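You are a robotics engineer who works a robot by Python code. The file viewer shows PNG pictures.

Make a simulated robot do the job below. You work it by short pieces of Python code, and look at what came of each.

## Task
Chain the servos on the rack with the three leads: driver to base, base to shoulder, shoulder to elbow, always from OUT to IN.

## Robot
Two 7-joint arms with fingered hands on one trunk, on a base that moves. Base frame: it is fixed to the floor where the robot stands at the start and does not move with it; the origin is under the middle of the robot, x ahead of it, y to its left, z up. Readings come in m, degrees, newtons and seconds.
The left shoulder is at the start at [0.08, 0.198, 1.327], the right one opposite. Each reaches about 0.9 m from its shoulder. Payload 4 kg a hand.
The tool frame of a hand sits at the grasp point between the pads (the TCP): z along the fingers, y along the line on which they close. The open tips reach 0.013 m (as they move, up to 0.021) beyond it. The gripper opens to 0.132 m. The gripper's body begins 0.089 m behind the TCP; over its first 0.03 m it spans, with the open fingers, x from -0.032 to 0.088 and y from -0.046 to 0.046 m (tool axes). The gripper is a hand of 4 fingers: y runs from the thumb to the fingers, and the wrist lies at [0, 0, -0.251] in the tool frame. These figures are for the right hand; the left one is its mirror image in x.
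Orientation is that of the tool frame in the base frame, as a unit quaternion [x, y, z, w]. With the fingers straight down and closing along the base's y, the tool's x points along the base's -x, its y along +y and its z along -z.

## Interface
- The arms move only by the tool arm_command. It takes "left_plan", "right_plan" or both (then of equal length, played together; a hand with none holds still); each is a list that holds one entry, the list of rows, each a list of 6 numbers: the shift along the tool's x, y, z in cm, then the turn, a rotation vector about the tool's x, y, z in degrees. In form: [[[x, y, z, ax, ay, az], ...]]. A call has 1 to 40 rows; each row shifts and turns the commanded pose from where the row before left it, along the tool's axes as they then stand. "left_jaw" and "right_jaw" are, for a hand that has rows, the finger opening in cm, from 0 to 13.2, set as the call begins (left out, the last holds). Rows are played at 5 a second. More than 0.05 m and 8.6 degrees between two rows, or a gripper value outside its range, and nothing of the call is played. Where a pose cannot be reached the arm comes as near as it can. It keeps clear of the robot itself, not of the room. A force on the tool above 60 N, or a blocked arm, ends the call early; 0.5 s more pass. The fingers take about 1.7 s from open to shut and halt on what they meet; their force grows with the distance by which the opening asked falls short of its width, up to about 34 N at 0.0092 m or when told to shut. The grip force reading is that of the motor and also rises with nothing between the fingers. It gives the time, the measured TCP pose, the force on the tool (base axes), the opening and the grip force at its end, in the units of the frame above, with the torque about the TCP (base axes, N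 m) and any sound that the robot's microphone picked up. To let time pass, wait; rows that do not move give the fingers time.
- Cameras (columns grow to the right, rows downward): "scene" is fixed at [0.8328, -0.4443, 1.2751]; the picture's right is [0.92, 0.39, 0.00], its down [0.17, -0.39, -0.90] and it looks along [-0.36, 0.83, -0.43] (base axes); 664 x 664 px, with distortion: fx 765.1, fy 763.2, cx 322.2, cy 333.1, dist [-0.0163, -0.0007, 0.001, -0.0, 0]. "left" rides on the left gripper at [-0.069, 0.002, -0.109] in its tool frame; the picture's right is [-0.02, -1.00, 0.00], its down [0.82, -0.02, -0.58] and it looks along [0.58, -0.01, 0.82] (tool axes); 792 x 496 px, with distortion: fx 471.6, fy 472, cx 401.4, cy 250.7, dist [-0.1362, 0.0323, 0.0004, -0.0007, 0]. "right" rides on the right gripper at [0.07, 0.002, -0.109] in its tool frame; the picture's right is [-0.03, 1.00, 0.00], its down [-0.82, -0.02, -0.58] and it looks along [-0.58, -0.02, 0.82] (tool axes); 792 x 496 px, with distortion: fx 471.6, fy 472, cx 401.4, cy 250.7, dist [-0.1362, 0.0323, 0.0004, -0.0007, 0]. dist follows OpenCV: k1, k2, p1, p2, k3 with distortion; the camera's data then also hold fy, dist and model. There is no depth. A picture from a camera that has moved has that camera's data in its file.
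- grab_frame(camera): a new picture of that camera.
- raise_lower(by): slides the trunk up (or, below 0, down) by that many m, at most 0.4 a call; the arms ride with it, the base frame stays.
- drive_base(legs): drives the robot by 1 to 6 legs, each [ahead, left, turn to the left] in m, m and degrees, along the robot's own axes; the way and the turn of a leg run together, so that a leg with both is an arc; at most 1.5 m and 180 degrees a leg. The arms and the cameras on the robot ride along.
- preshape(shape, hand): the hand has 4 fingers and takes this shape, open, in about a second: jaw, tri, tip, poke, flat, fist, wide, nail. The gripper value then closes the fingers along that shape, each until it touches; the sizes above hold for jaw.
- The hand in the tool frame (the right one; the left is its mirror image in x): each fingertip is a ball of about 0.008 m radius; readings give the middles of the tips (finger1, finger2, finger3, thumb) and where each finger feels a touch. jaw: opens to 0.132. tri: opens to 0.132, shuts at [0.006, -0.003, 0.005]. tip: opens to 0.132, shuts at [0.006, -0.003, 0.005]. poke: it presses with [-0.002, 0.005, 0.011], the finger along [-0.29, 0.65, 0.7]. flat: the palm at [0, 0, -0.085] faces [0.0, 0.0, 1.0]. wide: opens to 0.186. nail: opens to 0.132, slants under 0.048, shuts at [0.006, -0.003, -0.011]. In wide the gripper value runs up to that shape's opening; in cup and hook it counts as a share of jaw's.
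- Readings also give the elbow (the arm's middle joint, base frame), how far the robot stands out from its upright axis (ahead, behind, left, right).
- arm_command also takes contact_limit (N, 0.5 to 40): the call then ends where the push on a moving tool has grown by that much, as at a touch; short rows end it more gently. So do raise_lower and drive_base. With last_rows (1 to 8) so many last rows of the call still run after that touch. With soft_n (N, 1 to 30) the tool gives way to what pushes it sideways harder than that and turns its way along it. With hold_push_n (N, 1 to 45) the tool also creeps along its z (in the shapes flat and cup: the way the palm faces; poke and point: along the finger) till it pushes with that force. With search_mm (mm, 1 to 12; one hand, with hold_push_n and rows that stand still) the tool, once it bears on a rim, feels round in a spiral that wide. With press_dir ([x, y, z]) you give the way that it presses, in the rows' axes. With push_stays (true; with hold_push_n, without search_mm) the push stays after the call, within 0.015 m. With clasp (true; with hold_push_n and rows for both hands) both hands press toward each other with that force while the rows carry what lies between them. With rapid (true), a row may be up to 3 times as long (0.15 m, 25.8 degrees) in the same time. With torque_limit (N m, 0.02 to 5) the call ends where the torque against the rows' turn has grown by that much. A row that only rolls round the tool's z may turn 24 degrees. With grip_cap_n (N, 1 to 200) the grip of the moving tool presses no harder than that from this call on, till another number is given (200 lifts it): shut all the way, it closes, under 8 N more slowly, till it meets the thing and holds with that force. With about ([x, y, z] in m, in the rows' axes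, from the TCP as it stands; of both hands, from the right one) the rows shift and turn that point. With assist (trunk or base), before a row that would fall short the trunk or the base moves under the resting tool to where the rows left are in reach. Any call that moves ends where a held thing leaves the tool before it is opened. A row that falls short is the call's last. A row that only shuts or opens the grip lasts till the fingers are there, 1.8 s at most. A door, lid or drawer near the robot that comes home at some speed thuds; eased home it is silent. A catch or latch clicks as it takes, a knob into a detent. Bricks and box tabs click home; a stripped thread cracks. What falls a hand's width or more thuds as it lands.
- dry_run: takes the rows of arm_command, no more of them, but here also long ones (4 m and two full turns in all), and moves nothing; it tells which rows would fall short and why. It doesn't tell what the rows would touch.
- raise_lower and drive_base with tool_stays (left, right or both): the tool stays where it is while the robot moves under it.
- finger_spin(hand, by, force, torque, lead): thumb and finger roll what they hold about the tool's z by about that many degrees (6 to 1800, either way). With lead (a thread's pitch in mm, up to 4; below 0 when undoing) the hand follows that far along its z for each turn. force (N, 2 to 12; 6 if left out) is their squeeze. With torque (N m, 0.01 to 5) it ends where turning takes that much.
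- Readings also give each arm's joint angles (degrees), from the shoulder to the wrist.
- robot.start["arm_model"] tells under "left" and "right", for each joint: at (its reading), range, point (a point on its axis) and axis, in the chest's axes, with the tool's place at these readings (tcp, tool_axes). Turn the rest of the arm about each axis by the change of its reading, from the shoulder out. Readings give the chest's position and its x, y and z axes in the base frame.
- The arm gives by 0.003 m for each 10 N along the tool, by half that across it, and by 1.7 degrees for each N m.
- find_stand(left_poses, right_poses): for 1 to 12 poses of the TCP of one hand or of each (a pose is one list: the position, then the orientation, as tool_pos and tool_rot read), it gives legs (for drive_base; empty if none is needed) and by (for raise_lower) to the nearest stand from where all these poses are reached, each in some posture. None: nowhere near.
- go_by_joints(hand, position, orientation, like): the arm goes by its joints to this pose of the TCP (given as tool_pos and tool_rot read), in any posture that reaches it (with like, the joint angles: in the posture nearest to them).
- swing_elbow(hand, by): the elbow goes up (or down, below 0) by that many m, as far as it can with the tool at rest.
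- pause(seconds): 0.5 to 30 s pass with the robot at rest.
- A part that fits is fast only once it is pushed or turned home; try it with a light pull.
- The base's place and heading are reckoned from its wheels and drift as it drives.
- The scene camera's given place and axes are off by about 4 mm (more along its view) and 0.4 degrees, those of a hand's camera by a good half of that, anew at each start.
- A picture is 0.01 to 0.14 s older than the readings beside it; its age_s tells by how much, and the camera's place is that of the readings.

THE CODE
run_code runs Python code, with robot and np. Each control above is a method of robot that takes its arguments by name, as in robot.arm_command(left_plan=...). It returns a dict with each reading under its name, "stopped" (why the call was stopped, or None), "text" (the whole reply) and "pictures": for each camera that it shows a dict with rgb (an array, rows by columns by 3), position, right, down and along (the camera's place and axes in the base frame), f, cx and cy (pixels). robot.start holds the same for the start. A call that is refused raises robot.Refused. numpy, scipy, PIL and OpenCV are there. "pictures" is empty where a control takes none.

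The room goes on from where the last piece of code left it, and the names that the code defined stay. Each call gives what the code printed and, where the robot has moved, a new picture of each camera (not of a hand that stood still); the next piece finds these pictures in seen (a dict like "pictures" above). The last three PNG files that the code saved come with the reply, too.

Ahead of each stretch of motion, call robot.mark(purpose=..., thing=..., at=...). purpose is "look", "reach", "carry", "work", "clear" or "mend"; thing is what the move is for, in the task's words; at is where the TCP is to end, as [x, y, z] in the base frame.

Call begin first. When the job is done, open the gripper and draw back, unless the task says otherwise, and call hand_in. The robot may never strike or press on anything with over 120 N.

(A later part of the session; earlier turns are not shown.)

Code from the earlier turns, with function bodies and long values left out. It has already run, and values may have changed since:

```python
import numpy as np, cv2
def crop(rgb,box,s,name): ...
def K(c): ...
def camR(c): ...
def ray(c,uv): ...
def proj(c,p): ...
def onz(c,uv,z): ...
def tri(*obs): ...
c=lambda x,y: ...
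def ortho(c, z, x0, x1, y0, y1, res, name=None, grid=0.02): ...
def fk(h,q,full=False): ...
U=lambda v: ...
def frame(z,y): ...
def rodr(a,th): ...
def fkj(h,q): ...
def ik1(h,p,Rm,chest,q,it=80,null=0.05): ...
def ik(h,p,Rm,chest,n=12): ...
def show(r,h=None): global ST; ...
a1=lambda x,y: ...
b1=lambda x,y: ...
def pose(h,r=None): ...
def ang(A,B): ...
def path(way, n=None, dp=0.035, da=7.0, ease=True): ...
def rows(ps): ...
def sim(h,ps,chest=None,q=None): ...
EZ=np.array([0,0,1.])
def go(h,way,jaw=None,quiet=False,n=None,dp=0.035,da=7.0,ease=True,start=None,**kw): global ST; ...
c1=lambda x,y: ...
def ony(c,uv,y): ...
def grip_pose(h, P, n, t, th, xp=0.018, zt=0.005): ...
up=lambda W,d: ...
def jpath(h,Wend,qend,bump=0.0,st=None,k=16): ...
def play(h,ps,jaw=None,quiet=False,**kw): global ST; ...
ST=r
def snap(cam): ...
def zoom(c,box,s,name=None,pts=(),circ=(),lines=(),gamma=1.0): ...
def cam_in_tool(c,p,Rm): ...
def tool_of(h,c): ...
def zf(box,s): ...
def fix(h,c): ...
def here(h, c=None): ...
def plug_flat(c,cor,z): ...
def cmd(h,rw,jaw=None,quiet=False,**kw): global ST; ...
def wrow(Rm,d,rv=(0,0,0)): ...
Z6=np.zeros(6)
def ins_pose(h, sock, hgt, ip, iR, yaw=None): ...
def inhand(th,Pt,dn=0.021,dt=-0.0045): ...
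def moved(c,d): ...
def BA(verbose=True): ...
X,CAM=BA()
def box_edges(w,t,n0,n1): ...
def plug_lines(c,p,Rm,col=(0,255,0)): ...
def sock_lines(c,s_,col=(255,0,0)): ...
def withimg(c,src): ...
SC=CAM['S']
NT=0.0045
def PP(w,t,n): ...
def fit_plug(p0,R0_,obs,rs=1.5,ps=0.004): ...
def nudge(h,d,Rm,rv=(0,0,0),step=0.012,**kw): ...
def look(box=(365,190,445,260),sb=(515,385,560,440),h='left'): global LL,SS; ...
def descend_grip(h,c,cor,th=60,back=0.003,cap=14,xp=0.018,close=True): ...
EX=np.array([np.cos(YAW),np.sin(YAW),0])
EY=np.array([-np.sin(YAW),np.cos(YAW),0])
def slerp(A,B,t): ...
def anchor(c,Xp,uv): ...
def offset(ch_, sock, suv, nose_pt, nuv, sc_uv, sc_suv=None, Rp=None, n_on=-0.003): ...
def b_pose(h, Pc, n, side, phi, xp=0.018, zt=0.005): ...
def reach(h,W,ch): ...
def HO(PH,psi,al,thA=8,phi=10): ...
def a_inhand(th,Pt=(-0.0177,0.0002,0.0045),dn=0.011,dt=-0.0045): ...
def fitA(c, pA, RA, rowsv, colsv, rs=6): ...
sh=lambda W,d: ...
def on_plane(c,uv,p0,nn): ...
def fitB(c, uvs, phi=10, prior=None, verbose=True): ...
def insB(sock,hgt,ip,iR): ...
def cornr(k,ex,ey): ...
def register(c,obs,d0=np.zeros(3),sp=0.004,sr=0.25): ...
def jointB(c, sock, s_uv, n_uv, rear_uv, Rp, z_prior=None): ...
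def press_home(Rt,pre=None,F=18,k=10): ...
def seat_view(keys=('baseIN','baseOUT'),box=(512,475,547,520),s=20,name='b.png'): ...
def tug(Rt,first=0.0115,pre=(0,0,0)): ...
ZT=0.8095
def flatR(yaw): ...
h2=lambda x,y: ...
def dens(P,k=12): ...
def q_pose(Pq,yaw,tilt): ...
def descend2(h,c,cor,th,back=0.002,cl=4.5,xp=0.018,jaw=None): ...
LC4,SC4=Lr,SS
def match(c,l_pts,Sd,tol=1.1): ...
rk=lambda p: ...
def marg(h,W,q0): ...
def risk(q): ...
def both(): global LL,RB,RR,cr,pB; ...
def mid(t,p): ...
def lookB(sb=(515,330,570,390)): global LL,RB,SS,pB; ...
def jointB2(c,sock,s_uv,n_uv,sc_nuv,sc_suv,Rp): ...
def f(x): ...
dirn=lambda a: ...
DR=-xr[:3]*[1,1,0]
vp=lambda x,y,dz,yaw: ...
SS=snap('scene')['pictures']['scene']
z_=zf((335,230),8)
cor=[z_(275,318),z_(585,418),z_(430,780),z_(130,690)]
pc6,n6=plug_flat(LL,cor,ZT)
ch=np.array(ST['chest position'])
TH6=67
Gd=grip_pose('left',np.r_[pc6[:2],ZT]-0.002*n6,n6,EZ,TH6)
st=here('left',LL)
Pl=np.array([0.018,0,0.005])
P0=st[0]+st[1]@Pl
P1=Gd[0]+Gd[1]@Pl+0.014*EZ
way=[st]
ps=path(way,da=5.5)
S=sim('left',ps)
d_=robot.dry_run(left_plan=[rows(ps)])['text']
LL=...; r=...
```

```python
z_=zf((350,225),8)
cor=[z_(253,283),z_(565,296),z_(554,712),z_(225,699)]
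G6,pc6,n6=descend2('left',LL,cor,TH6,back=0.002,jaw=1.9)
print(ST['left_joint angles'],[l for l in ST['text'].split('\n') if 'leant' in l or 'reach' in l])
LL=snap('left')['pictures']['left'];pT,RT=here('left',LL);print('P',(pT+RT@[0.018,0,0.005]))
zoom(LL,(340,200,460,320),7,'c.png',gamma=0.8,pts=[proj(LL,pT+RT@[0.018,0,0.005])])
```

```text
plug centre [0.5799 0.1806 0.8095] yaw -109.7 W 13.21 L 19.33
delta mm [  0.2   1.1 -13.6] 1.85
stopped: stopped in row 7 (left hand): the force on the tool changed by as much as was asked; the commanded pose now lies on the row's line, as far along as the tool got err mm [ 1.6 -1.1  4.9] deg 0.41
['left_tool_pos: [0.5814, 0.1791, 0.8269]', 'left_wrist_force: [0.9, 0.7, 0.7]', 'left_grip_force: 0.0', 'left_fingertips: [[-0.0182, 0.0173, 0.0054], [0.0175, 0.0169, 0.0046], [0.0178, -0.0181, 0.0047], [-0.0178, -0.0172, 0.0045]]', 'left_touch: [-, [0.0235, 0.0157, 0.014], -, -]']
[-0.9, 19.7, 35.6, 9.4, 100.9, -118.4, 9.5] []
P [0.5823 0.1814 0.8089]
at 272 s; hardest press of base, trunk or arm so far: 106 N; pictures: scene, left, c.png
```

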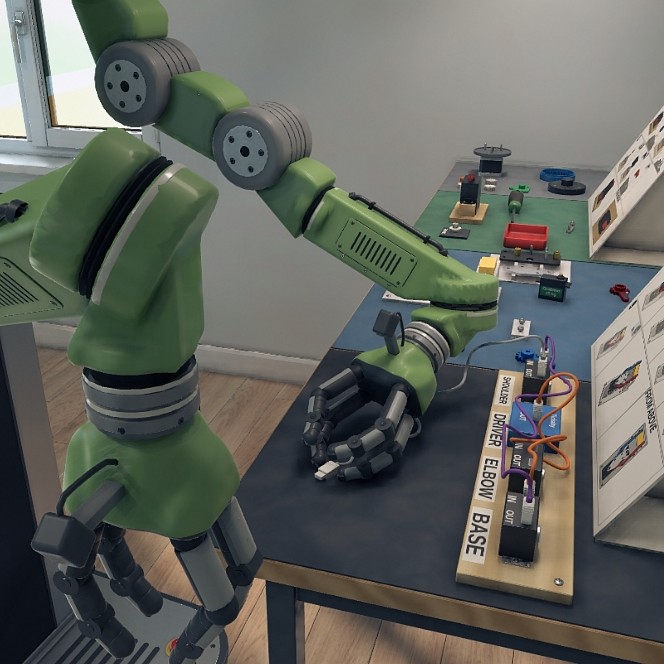

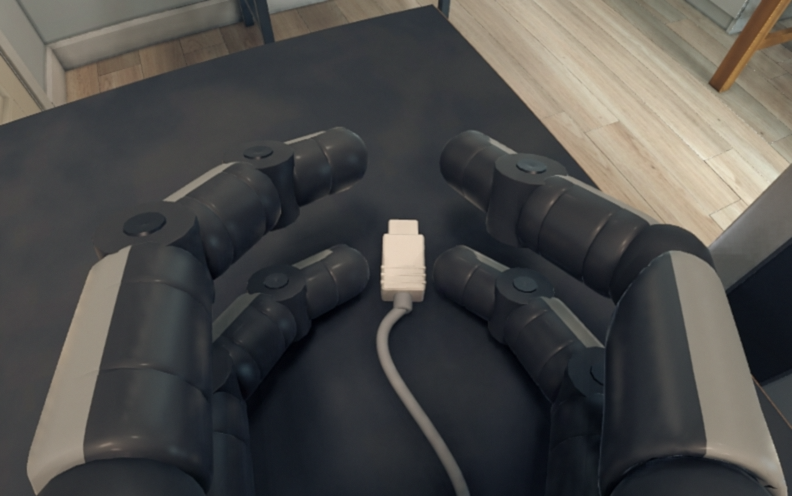

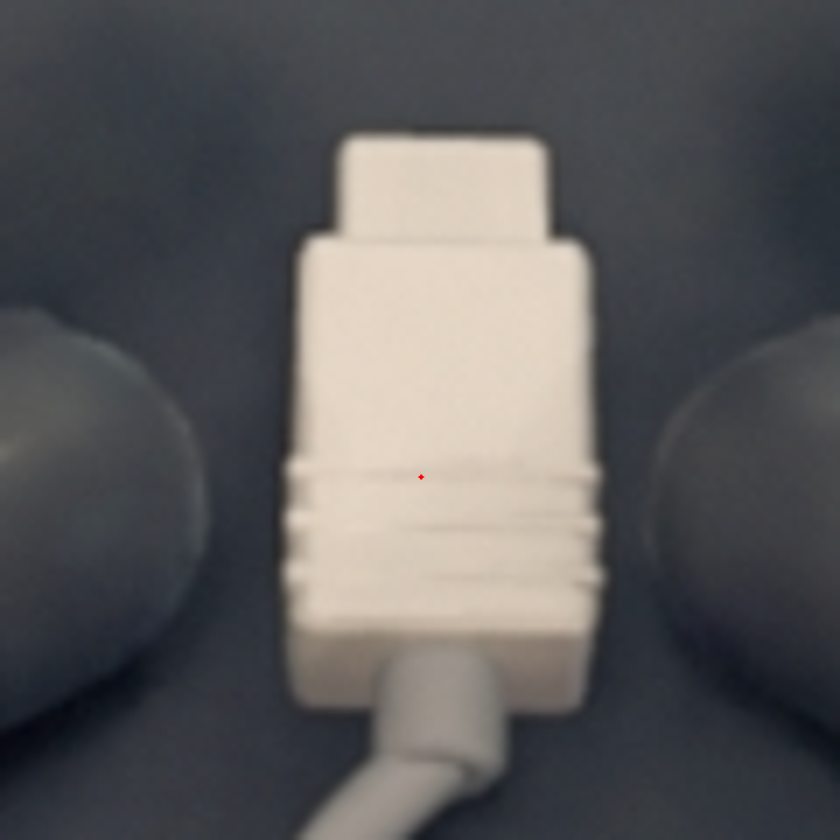

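```python
Rt=G6[1]
r=cmd('left',[wrow(Rt,-0.0014*EZ),Z6,Z6,Z6,Z6],jaw=0,grip_cap_n=14,hold_push_n=5,press_dir=Rt.T@-EZ)
LL=snap('left')['pictures']['left']
pT,RT=here('left',LL);print('P',pT+RT@[0.018,0,0.005])
ip6,iR6=inhand(TH6,[0.018,-0.0010,0.005],dn=0.019,dt=-0.003)
zoom(LL,(350,200,450,320),8,'c.png',gamma=0.8,lines=plug_lines(LL,pT+RT@ip6,RT@iR6))
I6=ins_pose('left',X['elbIN']+DR,0.0,ip6,iR6)
pre6=sh(I6,-0.055*EX-0.012*EY+0.035*EZ)
st=(pT,RT)
def mid(t,p): return (np.array(p),slerp(RT,I6[1],t))
way=[st,up(st,0.012),mid(0.15,(0.592,0.18,0.862)),mid(0.55,(0.63,0.195,0.892)),pre6]
ps=path(way,da=6);S=sim('left',ps)
for (p,Rm),s_ in list(zip(ps,S))[::2]: print(p.round(3),'nose',(p+Rm@ip6).round(3),'wr',(p-0.251*Rm[:,2]).round(2),s_.round().astype(int))
print(len(ps),robot.dry_run(left_plan=[rows(ps)])['text'])
```

```text
time: 273.9
left_tool_pos: [0.5816, 0.1789, 0.8268]
left_tool_rot: [0.681, 0.481, -0.454, 0.315]
left_wrist_force: [-0.1, -0.6, 3.9]
left_mean force: [-0.4, 0.09, 4.96]
left_wrist_torque: [-0.02, -0.02, -0.01]
left_width: 0.0024
left_grip_force: 14.1
left_shape: tip
left_fingertips: [[-0.018, 0.0035, 0.0044], [0.0179, 0.012, 0.0052], [0.0178, -0.0112, 0.006], [-0.0184, -0.0053, 0.004]]
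left_touch: [-, [0.0185, 0.0082, 0.0073], [0.019, -0.0059, 0.0057], -]
left_joint angles: [-0.9, 19.9, 35.3, 9.4, 100.9, -118.4, 9.3]
left_elbow: [0.3992, 0.4038, 1.0883]
left joints allow a turn about the tool's z of: [190.0, -160.0]
chest position: [0.1059, 0.2035, 1.3143]
hardest press of base, trunk or arm so far: 106 N
stops so far: 1
P [0.5826 0.1812 0.8087]
[0.582 0.179 0.827] nose [0.575 0.164 0.806] wr [0.66 0.4  0.93] [   0   21   19   31  105 -124   19    0]
[0.583 0.179 0.849] nose [0.577 0.165 0.827] wr [0.66 0.39 0.96] [  -1   16   27   35  105 -128   24    0]
[0.592 0.18  0.862] nose [0.589 0.169 0.838] wr [0.67 0.37 1.01] [  -4   13   39   33   98 -128   21    0]
[0.601 0.183 0.874] nose [0.6   0.175 0.848] wr [0.68 0.34 1.05] [  -6   10   48   31   89 -128   17    0]
[0.612 0.187 0.883] nose [0.614 0.182 0.856] wr [0.67 0.32 1.09] [  -9    8   55   31   81 -128   13    0]
[0.623 0.192 0.89 ] nose [0.629 0.19  0.863] wr [0.67 0.3  1.11] [ -12    6   59   32   71 -126    7    0]
[0.636 0.197 0.893] nose [0.646 0.197 0.868] wr [0.65 0.27 1.13] [ -15    4   61   35   61 -124    1    0]
[0.652 0.202 0.896] nose [0.665 0.204 0.873] wr [0.64 0.25 1.14] [ -18    3   62   38   50 -120   -6    0]
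[0.67  0.208 0.899] nose [0.686 0.211 0.877] wr [0.63 0.23 1.14] [ -21    1   61   42   39 -115  -15    0]
[0.689 0.214 0.9  ] nose [0.709 0.217 0.881] wr [0.61 0.21 1.14] [ -24    0   59   46   27 -108  -23    0]
[0.701 0.217 0.9  ] nose [0.722 0.22  0.883] wr [0.6  0.21 1.13] [ -25   -1   58   48   21 -103  -28    0]
21 every row is in reach
left fingertips at the last pose, as now bent (base frame): [[0.685, 0.211, 0.889], [0.719, 0.206, 0.902], [0.717, 0.229, 0.902], [0.684, 0.221, 0.889]]
at 274 s; hardest press of base, trunk or arm so far: 106 N; pictures: scene, left, c.png
```

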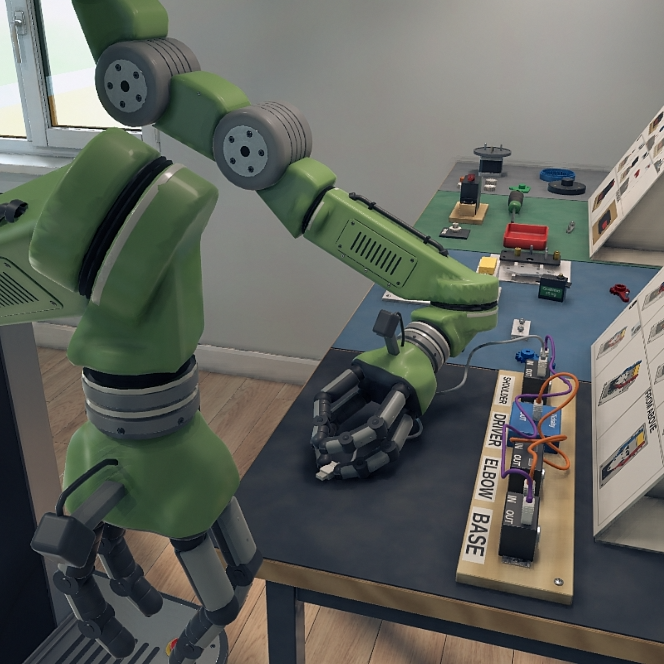

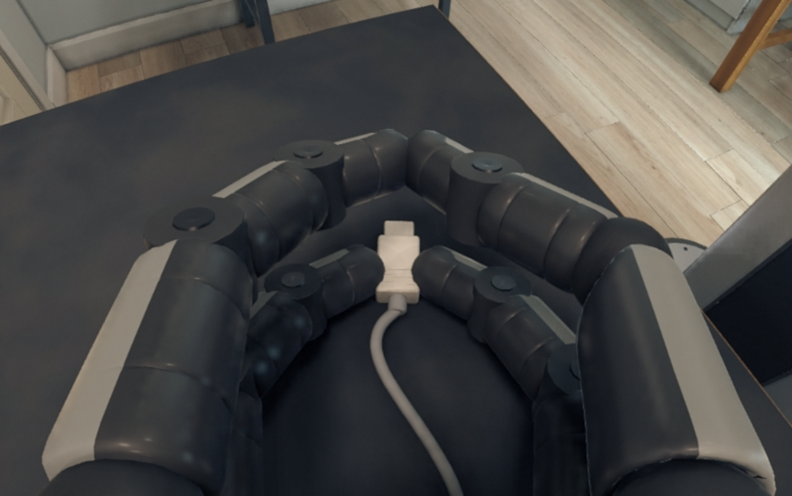

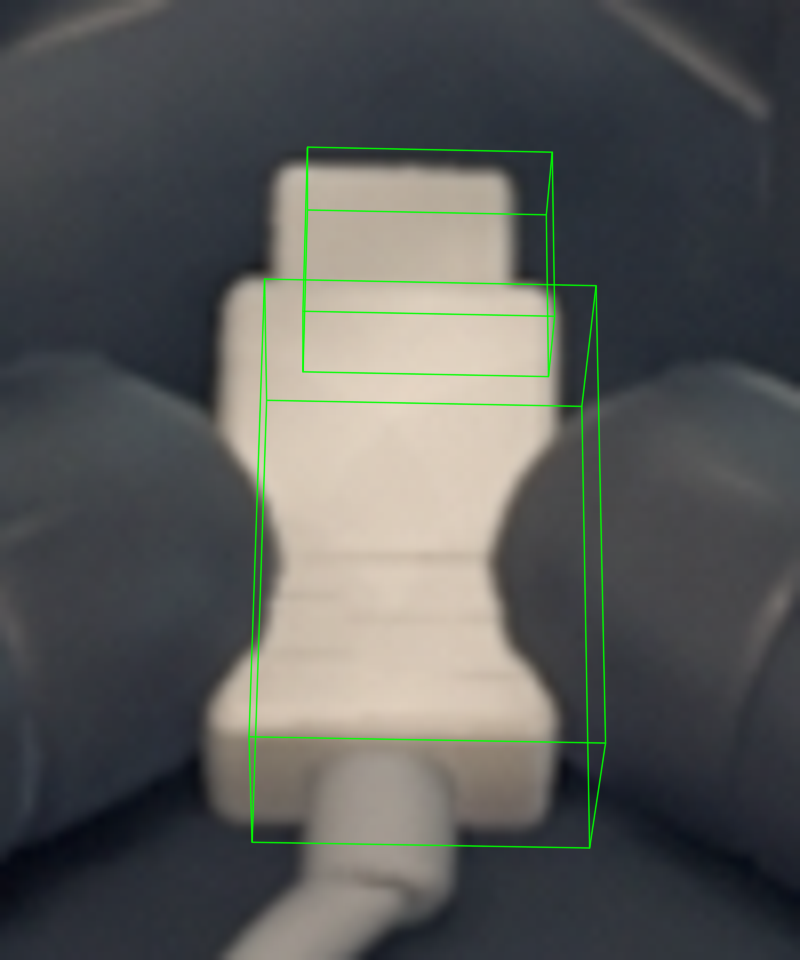

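```python
ip6,iR6=inhand(TH6,[0.018,0.0004,0.005],dn=0.0188,dt=-0.003)
robot.mark(purpose='carry',thing='grey lead plug to the elbow servo IN socket',at=[float(v) for v in I6[0]])
r=play('left',ps);print([l for l in r['text'].split('\n') if 'leant' in l])
LL=snap('left')['pictures']['left'];SS=snap('scene')['pictures']['scene'];pT,RT=here('left',LL)
zoom(LL,(350,200,450,320),8,'b.png',gamma=0.7,lines=plug_lines(LL,pT+RT@ip6,RT@iR6));zoom(SS,(440,330,600,540),6,'a.png',gamma=0.8)
zoom(LL,(0,0,792,496),2,'c.png',gamma=0.8)
```

```text
time: 278.4
left_tool_pos: [0.7012, 0.2152, 0.8999]
left_tool_rot: [0.978, 0.047, 0.201, -0.009]
left_wrist_force: [0.2, 0.5, -0.7]
left_wrist_torque: [-0.03, 0.0, 0.01]
left_width: 0.0024
left_grip_force: 13.9
left_shape: tip
left_fingertips: [[-0.018, 0.0035, 0.0044], [0.0179, 0.012, 0.0052], [0.0178, -0.0112, 0.006], [-0.0184, -0.0053, 0.004]]
left_touch: [-, [0.0181, 0.0066, 0.0054], [0.0178, -0.0062, 0.005], -]
left_joint angles: [-25.3, 2.5, 47.2, 59.3, 22.7, -107.3, -27.1]
left_elbow: [0.3263, 0.3351, 1.0651]
left joints allow a turn about the tool's z of: [140.0, -200.0]
chest position: [0.1068, 0.2036, 1.3155]
hardest press of base, trunk or arm so far: 106 N
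stops so far: 1
stopped: None err mm [ 0.4 -1.8 -0.1] deg 0.54
[]
at 278 s; hardest press of base, trunk or arm so far: 106 N; pictures: scene, left, b.png, a.png, c.png
```

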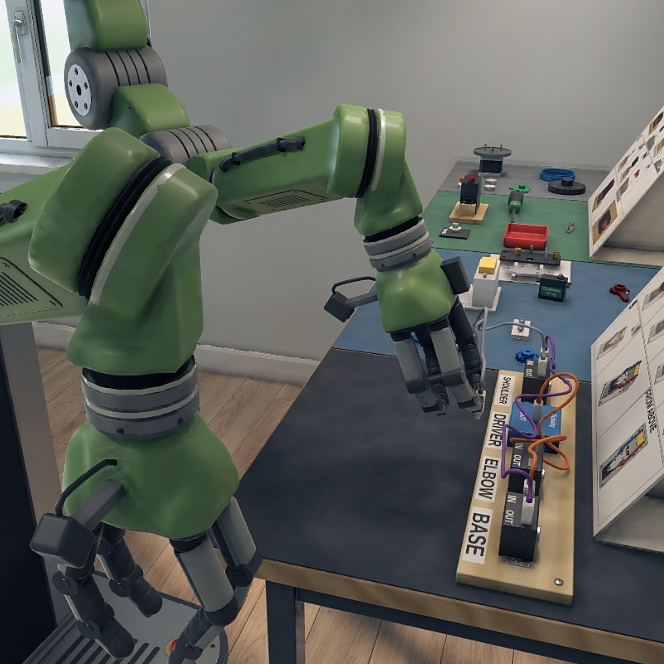

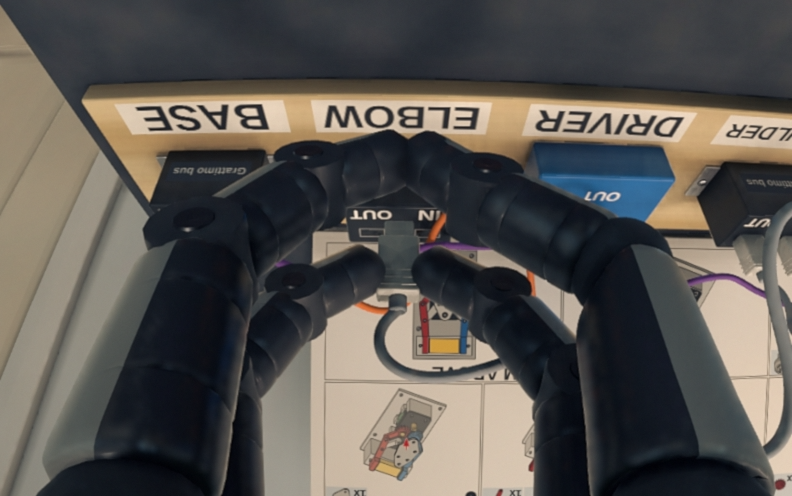

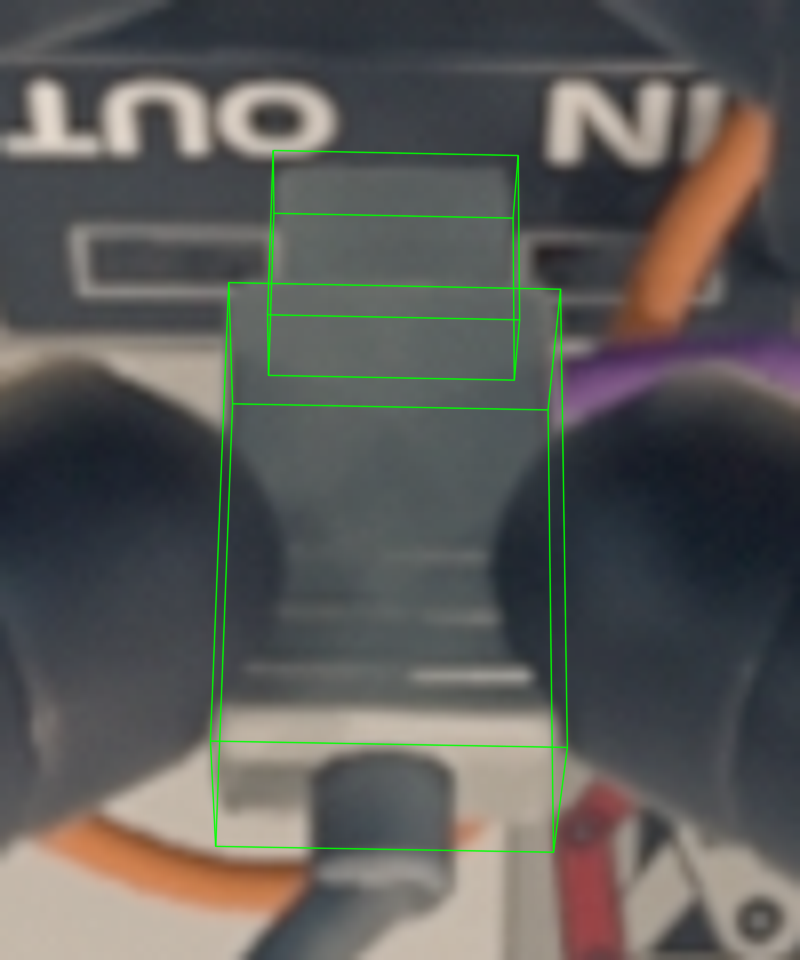

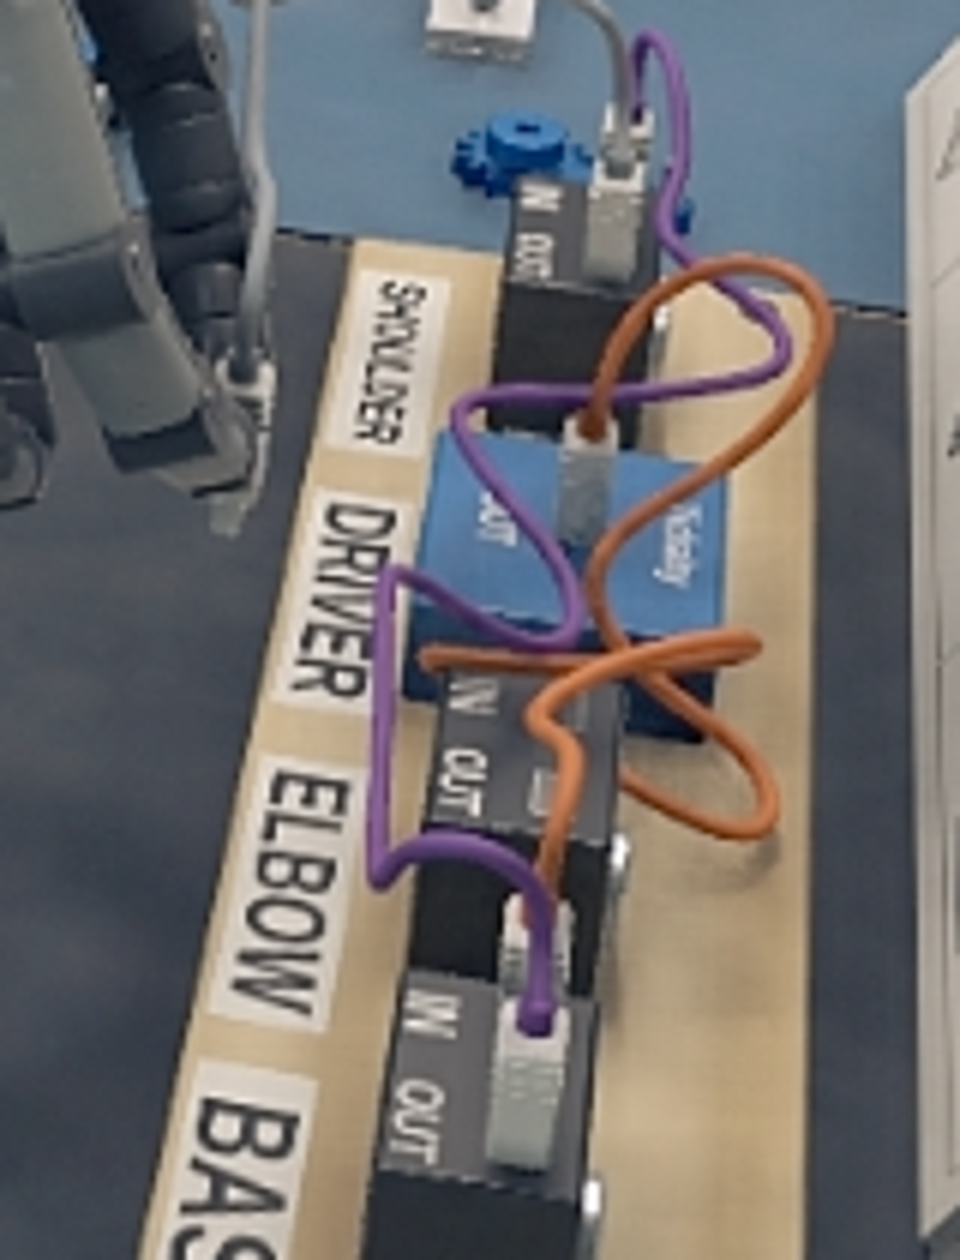

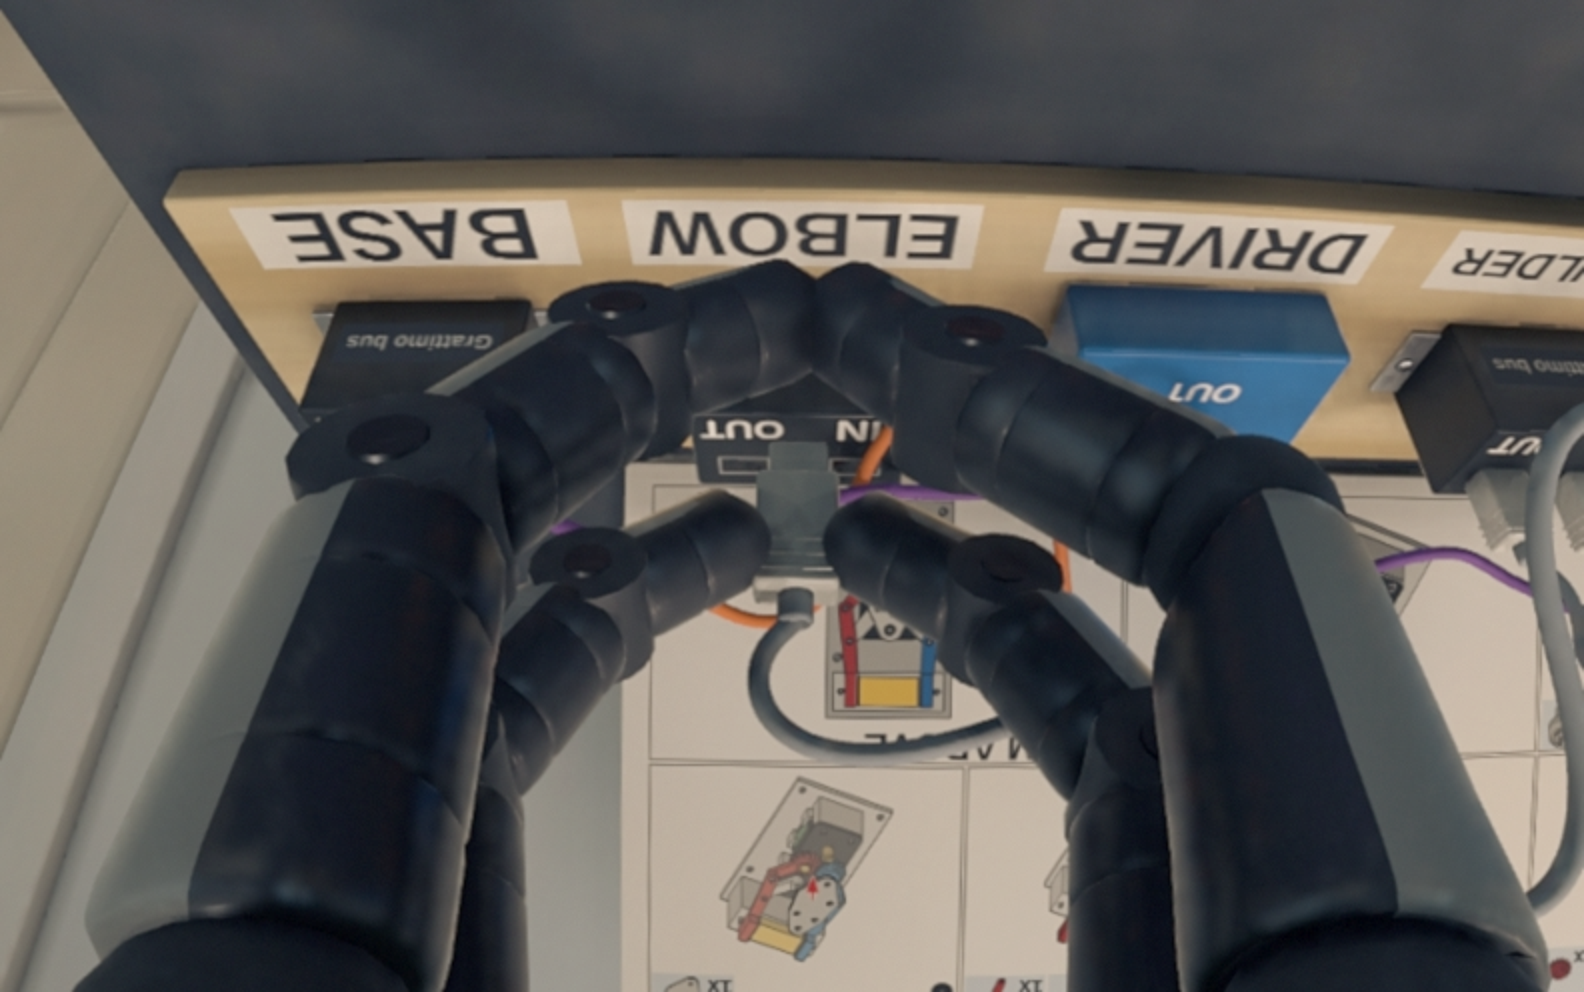

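```python
zb=zf((350,200),8)
Lr,xr=register(LL,[(X['ss'],h2(1406,365)),(X['elbOUT']-EY*0.0059,zb(82,262)),(X['elbIN']+EY*0.0059+EX*0.00335,zb(716,298))],d0=-DR,sr=0.1)
rk=lambda p:[round(float(v)*1e3,1) for v in ((p-X['elbIN'])@EX,(p-X['elbIN'])@EY,p[2]-X['elbIN'][2])]
z_=zf((440,330),6)
sp=dens([z_(*p) for p in [(500,392),(468,402),(460,425),(485,475),(530,535),(565,585),(575,620),(560,640),(520,637),(470,612),(430,585),(398,571),(386,585),(385,650),(382,740),(378,830),(381,882),(400,862),(440,846),(490,852),(528,885),(542,940),(540,1000)]])
so=dens([z_(*p) for p in [(545,900),(555,840),(568,780),(562,745),(540,728),(538,708),(575,683),(630,660),(700,645),(748,642),(755,648),(730,657),(670,660),(600,661),(530,661),(470,657),(435,655),(427,660),(432,668)]])
print('purple');match(Lr,[h2(*p) for p in [(975,494),(945,493),(920,491),(880,490),(845,495),(585,531),(555,526)]],sp)
print('orange');match(Lr,[h2(*p) for p in [(885,432),(872,460),(862,482),(820,608),(760,622),(715,607)]],so)
print('earlier view, purple');match(LC4,[h2(*p) for p in [(160,498),(100,494),(50,488),(0,487)]],sp)
for p in [(398,571),(381,882),(540,728),(562,745)]:
    o,d=ray(SC,z_(*p));print(p,[rk(o+d*(y-o[1])/d[1]) for y in (0.15,0.17,0.19,0.21)])
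print('nose now',rk(pT+RT@ip6+xr[:3]))
```

```text
camera shift mm [ 2.03 -1.36 -1.18] deg [ 0.12  0.   -0.09] res [-0.   0.2 -0.1 -0.5  0.1  0.3]
purple
[974. 494.] [(5, [-3.2, 27.0, 9.1])]
[944. 492.] [(5, [0.1, 20.7, 6.9])]
[920. 490.] [(6, [-0.1, 14.9, 6.6])]
[880. 490.] [(6, [-4.1, 5.2, 8.9])]
[844. 494.] [(8, [-13.8, -3.2, 16.4]), (8, [-16.0, -3.4, 17.6]), (9, [-25.9, -3.9, 23.8]), (10, [-27.1, -4.0, 24.5])]
[584. 530.] [(12, [-27.6, -53.8, 34.0])]
[554. 526.] [(13, [-27.2, -59.9, 32.8])]
orange
[884. 432.] [(4, [-0.0, 7.2, -10.6]), (4, [-4.0, 7.0, -7.2]), (18, [-19.7, 5.2, 4.0])]
[872. 460.] [(5, [-2.6, 3.8, -0.2]), (16, [-10.8, 3.1, 5.4])]
[862. 482.] [(6, [0.8, 1.7, 3.8]), (16, [-5.3, 1.1, 7.6])]
[820. 608.] []
[760. 622.] [(9, [20.8, -21.8, 30.6]), (11, [25.4, -21.9, 28.7])]
[714. 606.] [(7, [10.5, -31.6, 31.8]), (13, [11.0, -31.7, 31.4])]
earlier view, purple
[160. 498.] [(1, [-22.3, 45.6, 23.3]), (1, [-20.7, 43.9, 21.8]), (1, [-19.8, 43.0, 21.1])]
[100. 494.] [(6, [-0.2, 11.5, 8.6])]
[ 50. 488.] [(7, [-5.4, 2.5, 10.5])]
[ -0. 486.] [(8, [-13.2, -2.4, 15.6])]
(398, 571) [[-27.0, -82.4, 71.5], [-27.5, -62.3, 59.3], [-28.0, -42.1, 47.1], [-28.5, -22.0, 34.9]]
(381, 882) [[-24.3, -82.7, 17.3], [-24.7, -62.6, 3.2], [-25.1, -42.4, -10.8], [-25.5, -22.3, -24.9]]
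(540, 728) [[-4.4, -84.8, 50.1], [-4.2, -64.7, 37.1], [-3.9, -44.6, 24.2], [-3.7, -24.6, 11.3]]
(562, 745) [[-1.1, -85.2, 48.0], [-0.7, -65.1, 35.0], [-0.3, -45.0, 22.0], [0.1, -25.0, 9.0]]
nose now [-55.9, -13.2, 33.0]
at 278 s; hardest press of base, trunk or arm so far: 106 N; pictures: none, as the robot has not moved
```

```python
DR=-xr[:3]
I6=ins_pose('left',X['elbIN']+DR,0.0,ip6,iR6);Rt=I6[1]
at=lambda a,b,c:sh(I6,(a*EX+b*EY+c*EZ)*1e-3)
st=(pT,RT)
ps=path([st,at(-42,-16,43),at(-20,-17,43),at(-9,-17,22),at(-1,-16.5,5)],dp=0.010)
r=play('left',ps);print([l for l in r['text'].split('\n') if 'leant' in l])
u=proj(SC,X['elbIN']);sb6=(int(u[0])-30,int(u[1])-35,int(u[0])+30,int(u[1])+30);print(sb6)
def look6():
    global LL,SS,pT,RT
    LL=snap('left')['pictures']['left'];SS=snap('scene')['pictures']['scene'];pT,RT=here('left',LL)
    zoom(LL,(350,175,480,275),9,'b.png',gamma=0.6);zoom(SS,sb6,14,'a.png',gamma=0.75);print('nose by kinematics',rk(pT+RT@ip6-DR))
look6()
```

```text
time: 280.8
left_tool_pos: [0.7548, 0.2182, 0.871]
left_tool_rot: [0.979, 0.051, 0.195, -0.014]
left_wrist_force: [0.0, 0.9, -0.6]
left_wrist_torque: [-0.02, 0.0, -0.02]
left_width: 0.0024
left_grip_force: 13.6
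left_shape: tip
left_fingertips: [[-0.018, 0.0035, 0.0044], [0.0179, 0.012, 0.0052], [0.0178, -0.0112, 0.006], [-0.0184, -0.0053, 0.004]]
left_touch: [-, [0.0182, 0.0067, 0.0055], [0.0181, -0.0058, 0.0054], -]
left_joint angles: [-22.6, 16.8, 36.6, 47.2, 18.3, -96.8, -32.4]
left_elbow: [0.3732, 0.3208, 1.084]
left joints allow a turn about the tool's z of: [140.0, -200.0]
chest position: [0.1071, 0.2035, 1.3155]
hardest press of base, trunk or arm so far: 106 N
stops so far: 1
stopped: None err mm [-0.2  0.4 -0. ] deg 0.63
[]
(503, 412, 563, 477)
nose by kinematics [-0.9, -16.7, 4.0]
at 281 s; hardest press of base, trunk or arm so far: 106 N; pictures: scene, left, b.png, a.png
```

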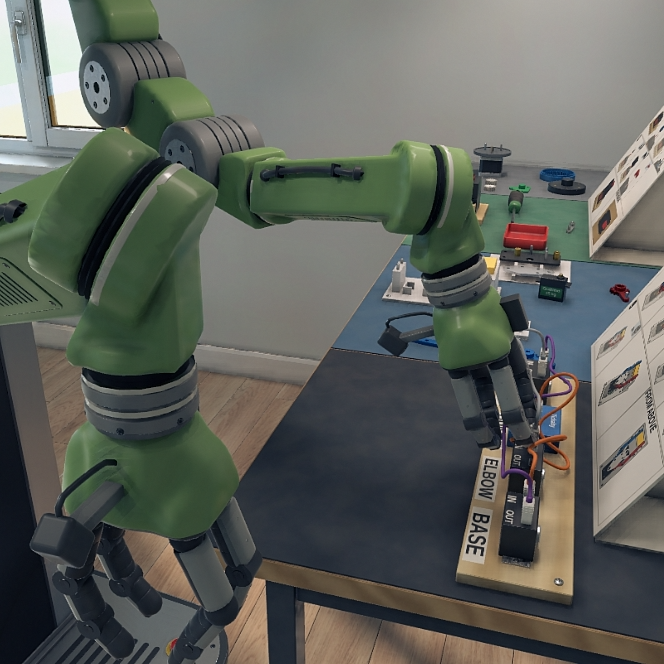

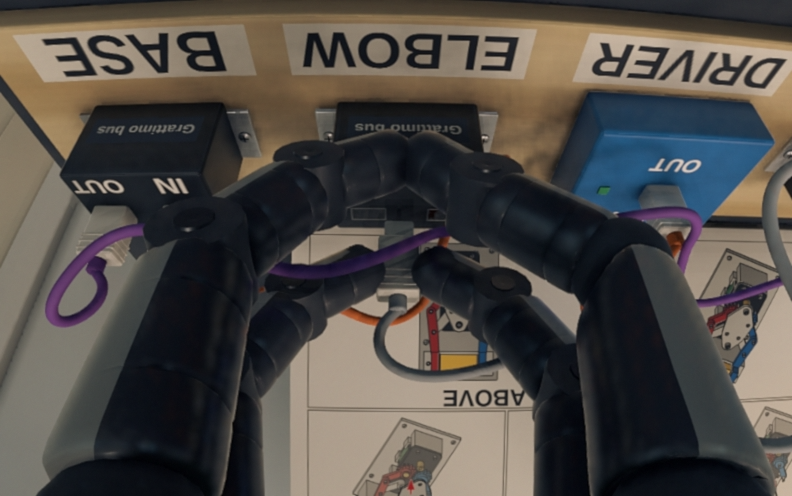

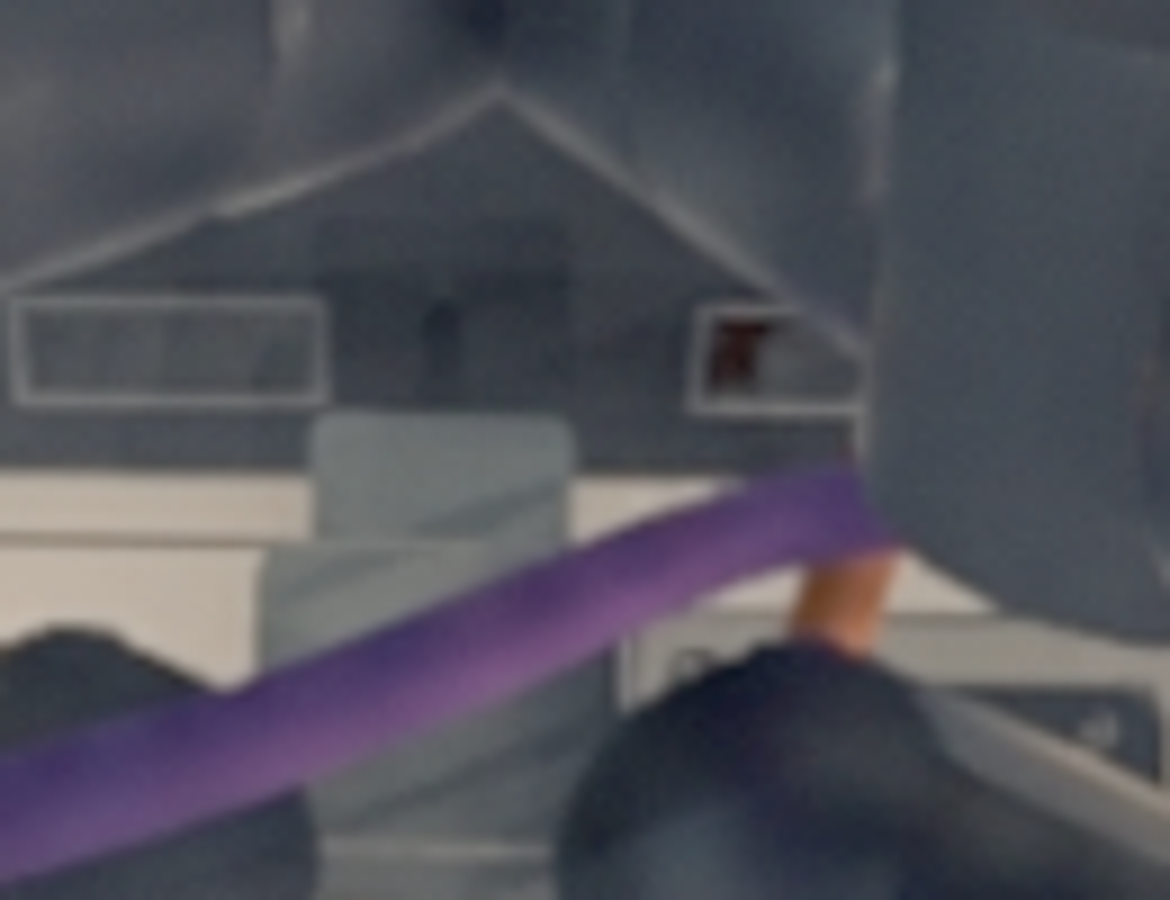

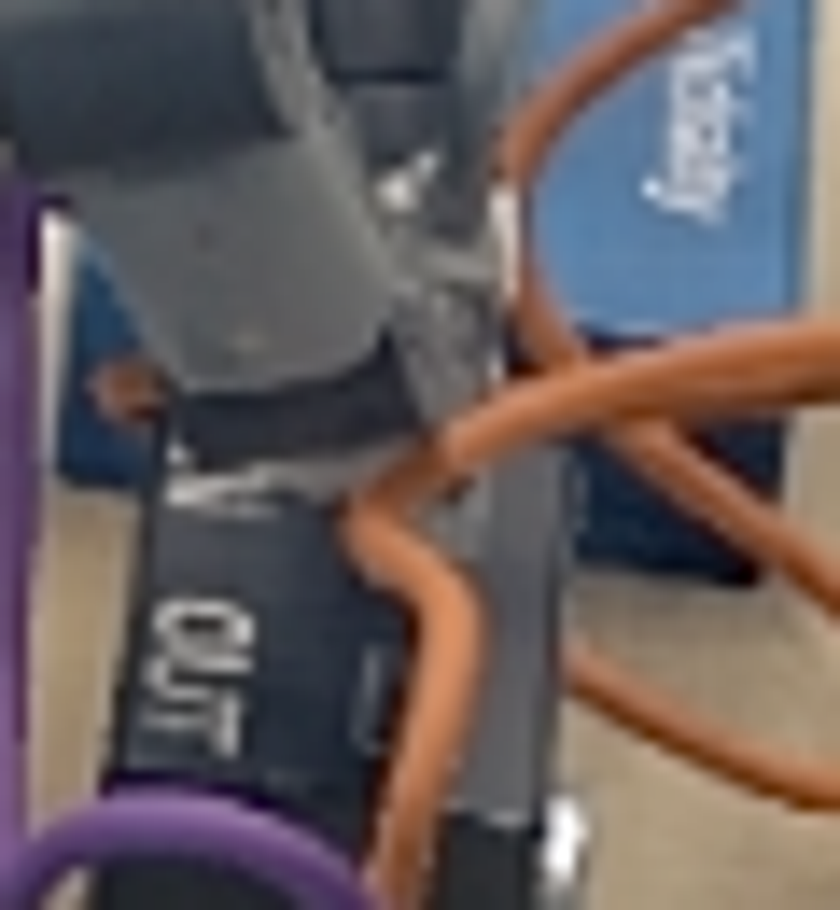

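```python
zl=zf((350,175),9);zs=zf(sb6[:2],14)
obs=[(cornr('elbOUT',-1,-1),zl(14,300)),(cornr('elbOUT',-1,1),zl(322,301)),(cornr('elbOUT',1,1),zl(323,402)),(cornr('elbOUT',1,-1),zl(20,402)),(cornr('elbIN',-1,-1),zl(701,309)),(cornr('elbIN',1,-1),zl(696,409)),(X['led'],(603.5,190)),(X['bs'],(243,137)),(X['es'],(484,137))]
Lr,xr=register(LL,obs,d0=-DR,sr=0.15)
o,d=ray(Lr,zl(444,413))
for zz in (2,3,4,5,6):
    p=o+d*(X['elbIN'][2]+zz*1e-3-o[2])/d[2];print(zz,rk(p+EX*NT/2))
pR,RR_=tool_of('left',Lr);print('model nose with the registered camera',rk(pR+RR_@ip6))
nose=pR+RR_@ip6
zoom(SS,sb6,14,'a.png',gamma=0.75,lines=plug_lines(SC,nose,RR_@iR6))
zoom(LL,(350,175,480,275),9,'b.png',gamma=0.6,lines=plug_lines(Lr,nose,RR_@iR6)+plug_lines(Lr,nose*[1,1,-1]+[0,0,2*X['elbIN'][2]],np.diag([1,1,-1])@RR_@iR6,(255,255,0)))
```

```text
camera shift mm [ 1.54 -0.35 -1.07] deg [ 0.29 -0.03 -0.15] res [-0.9 -0.3  0.5 -0.   0.5  0.6 -0.2  0.2  0.3 -0.2 -0.5  0.5  0.4 -0.8  0.6 -1.1 -0.9  1.1]
2 [3.0, -15.4, 2.0]
3 [1.6, -15.5, 3.0]
4 [0.2, -15.5, 4.0]
5 [-1.2, -15.5, 5.0]
6 [-2.6, -15.5, 6.0]
model nose with the registered camera [-1.2, -15.5, 4.3]
at 281 s; hardest press of base, trunk or arm so far: 106 N; pictures: a.png, b.png
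```

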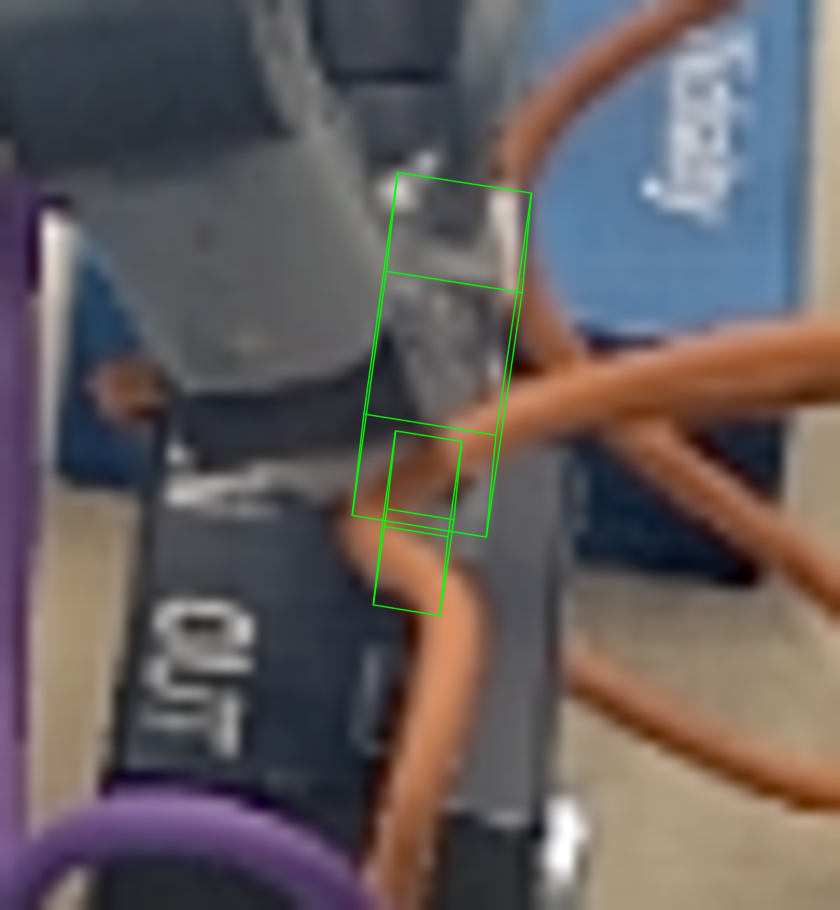

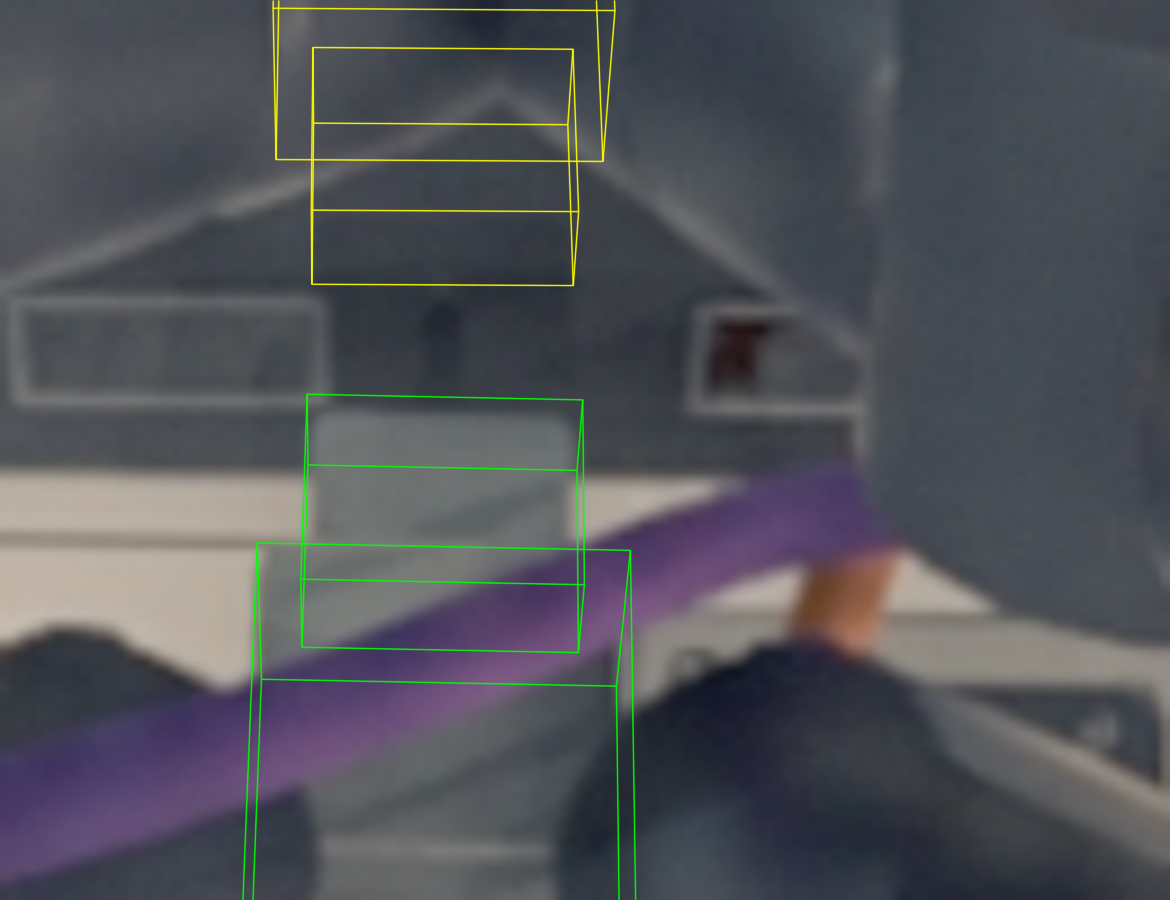

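```python
rw=[wrow(Rt,0.0007*EX+0.002*EY-0.002*EZ),wrow(Rt,0.0003*EX+0.004*EY-0.0008*EZ),wrow(Rt,0.0045*EY),wrow(Rt,0.0035*EY),wrow(Rt,0.0015*EY)]
r=cmd('left',rw,quiet=True);print(r['left_wrist_force'],[l for l in r['text'].split('\n') if 'touch' in l])
look6()
```

```text
[-0.1, -0.3, -0.1] ['left_touch: [-, [0.0188, 0.0077, 0.0056], [0.0176, -0.0062, 0.005], -]']
nose by kinematics [-0.8, 0.4, 3.2]
at 282 s; hardest press of base, trunk or arm so far: 106 N; pictures: scene, left, b.png, a.png
```

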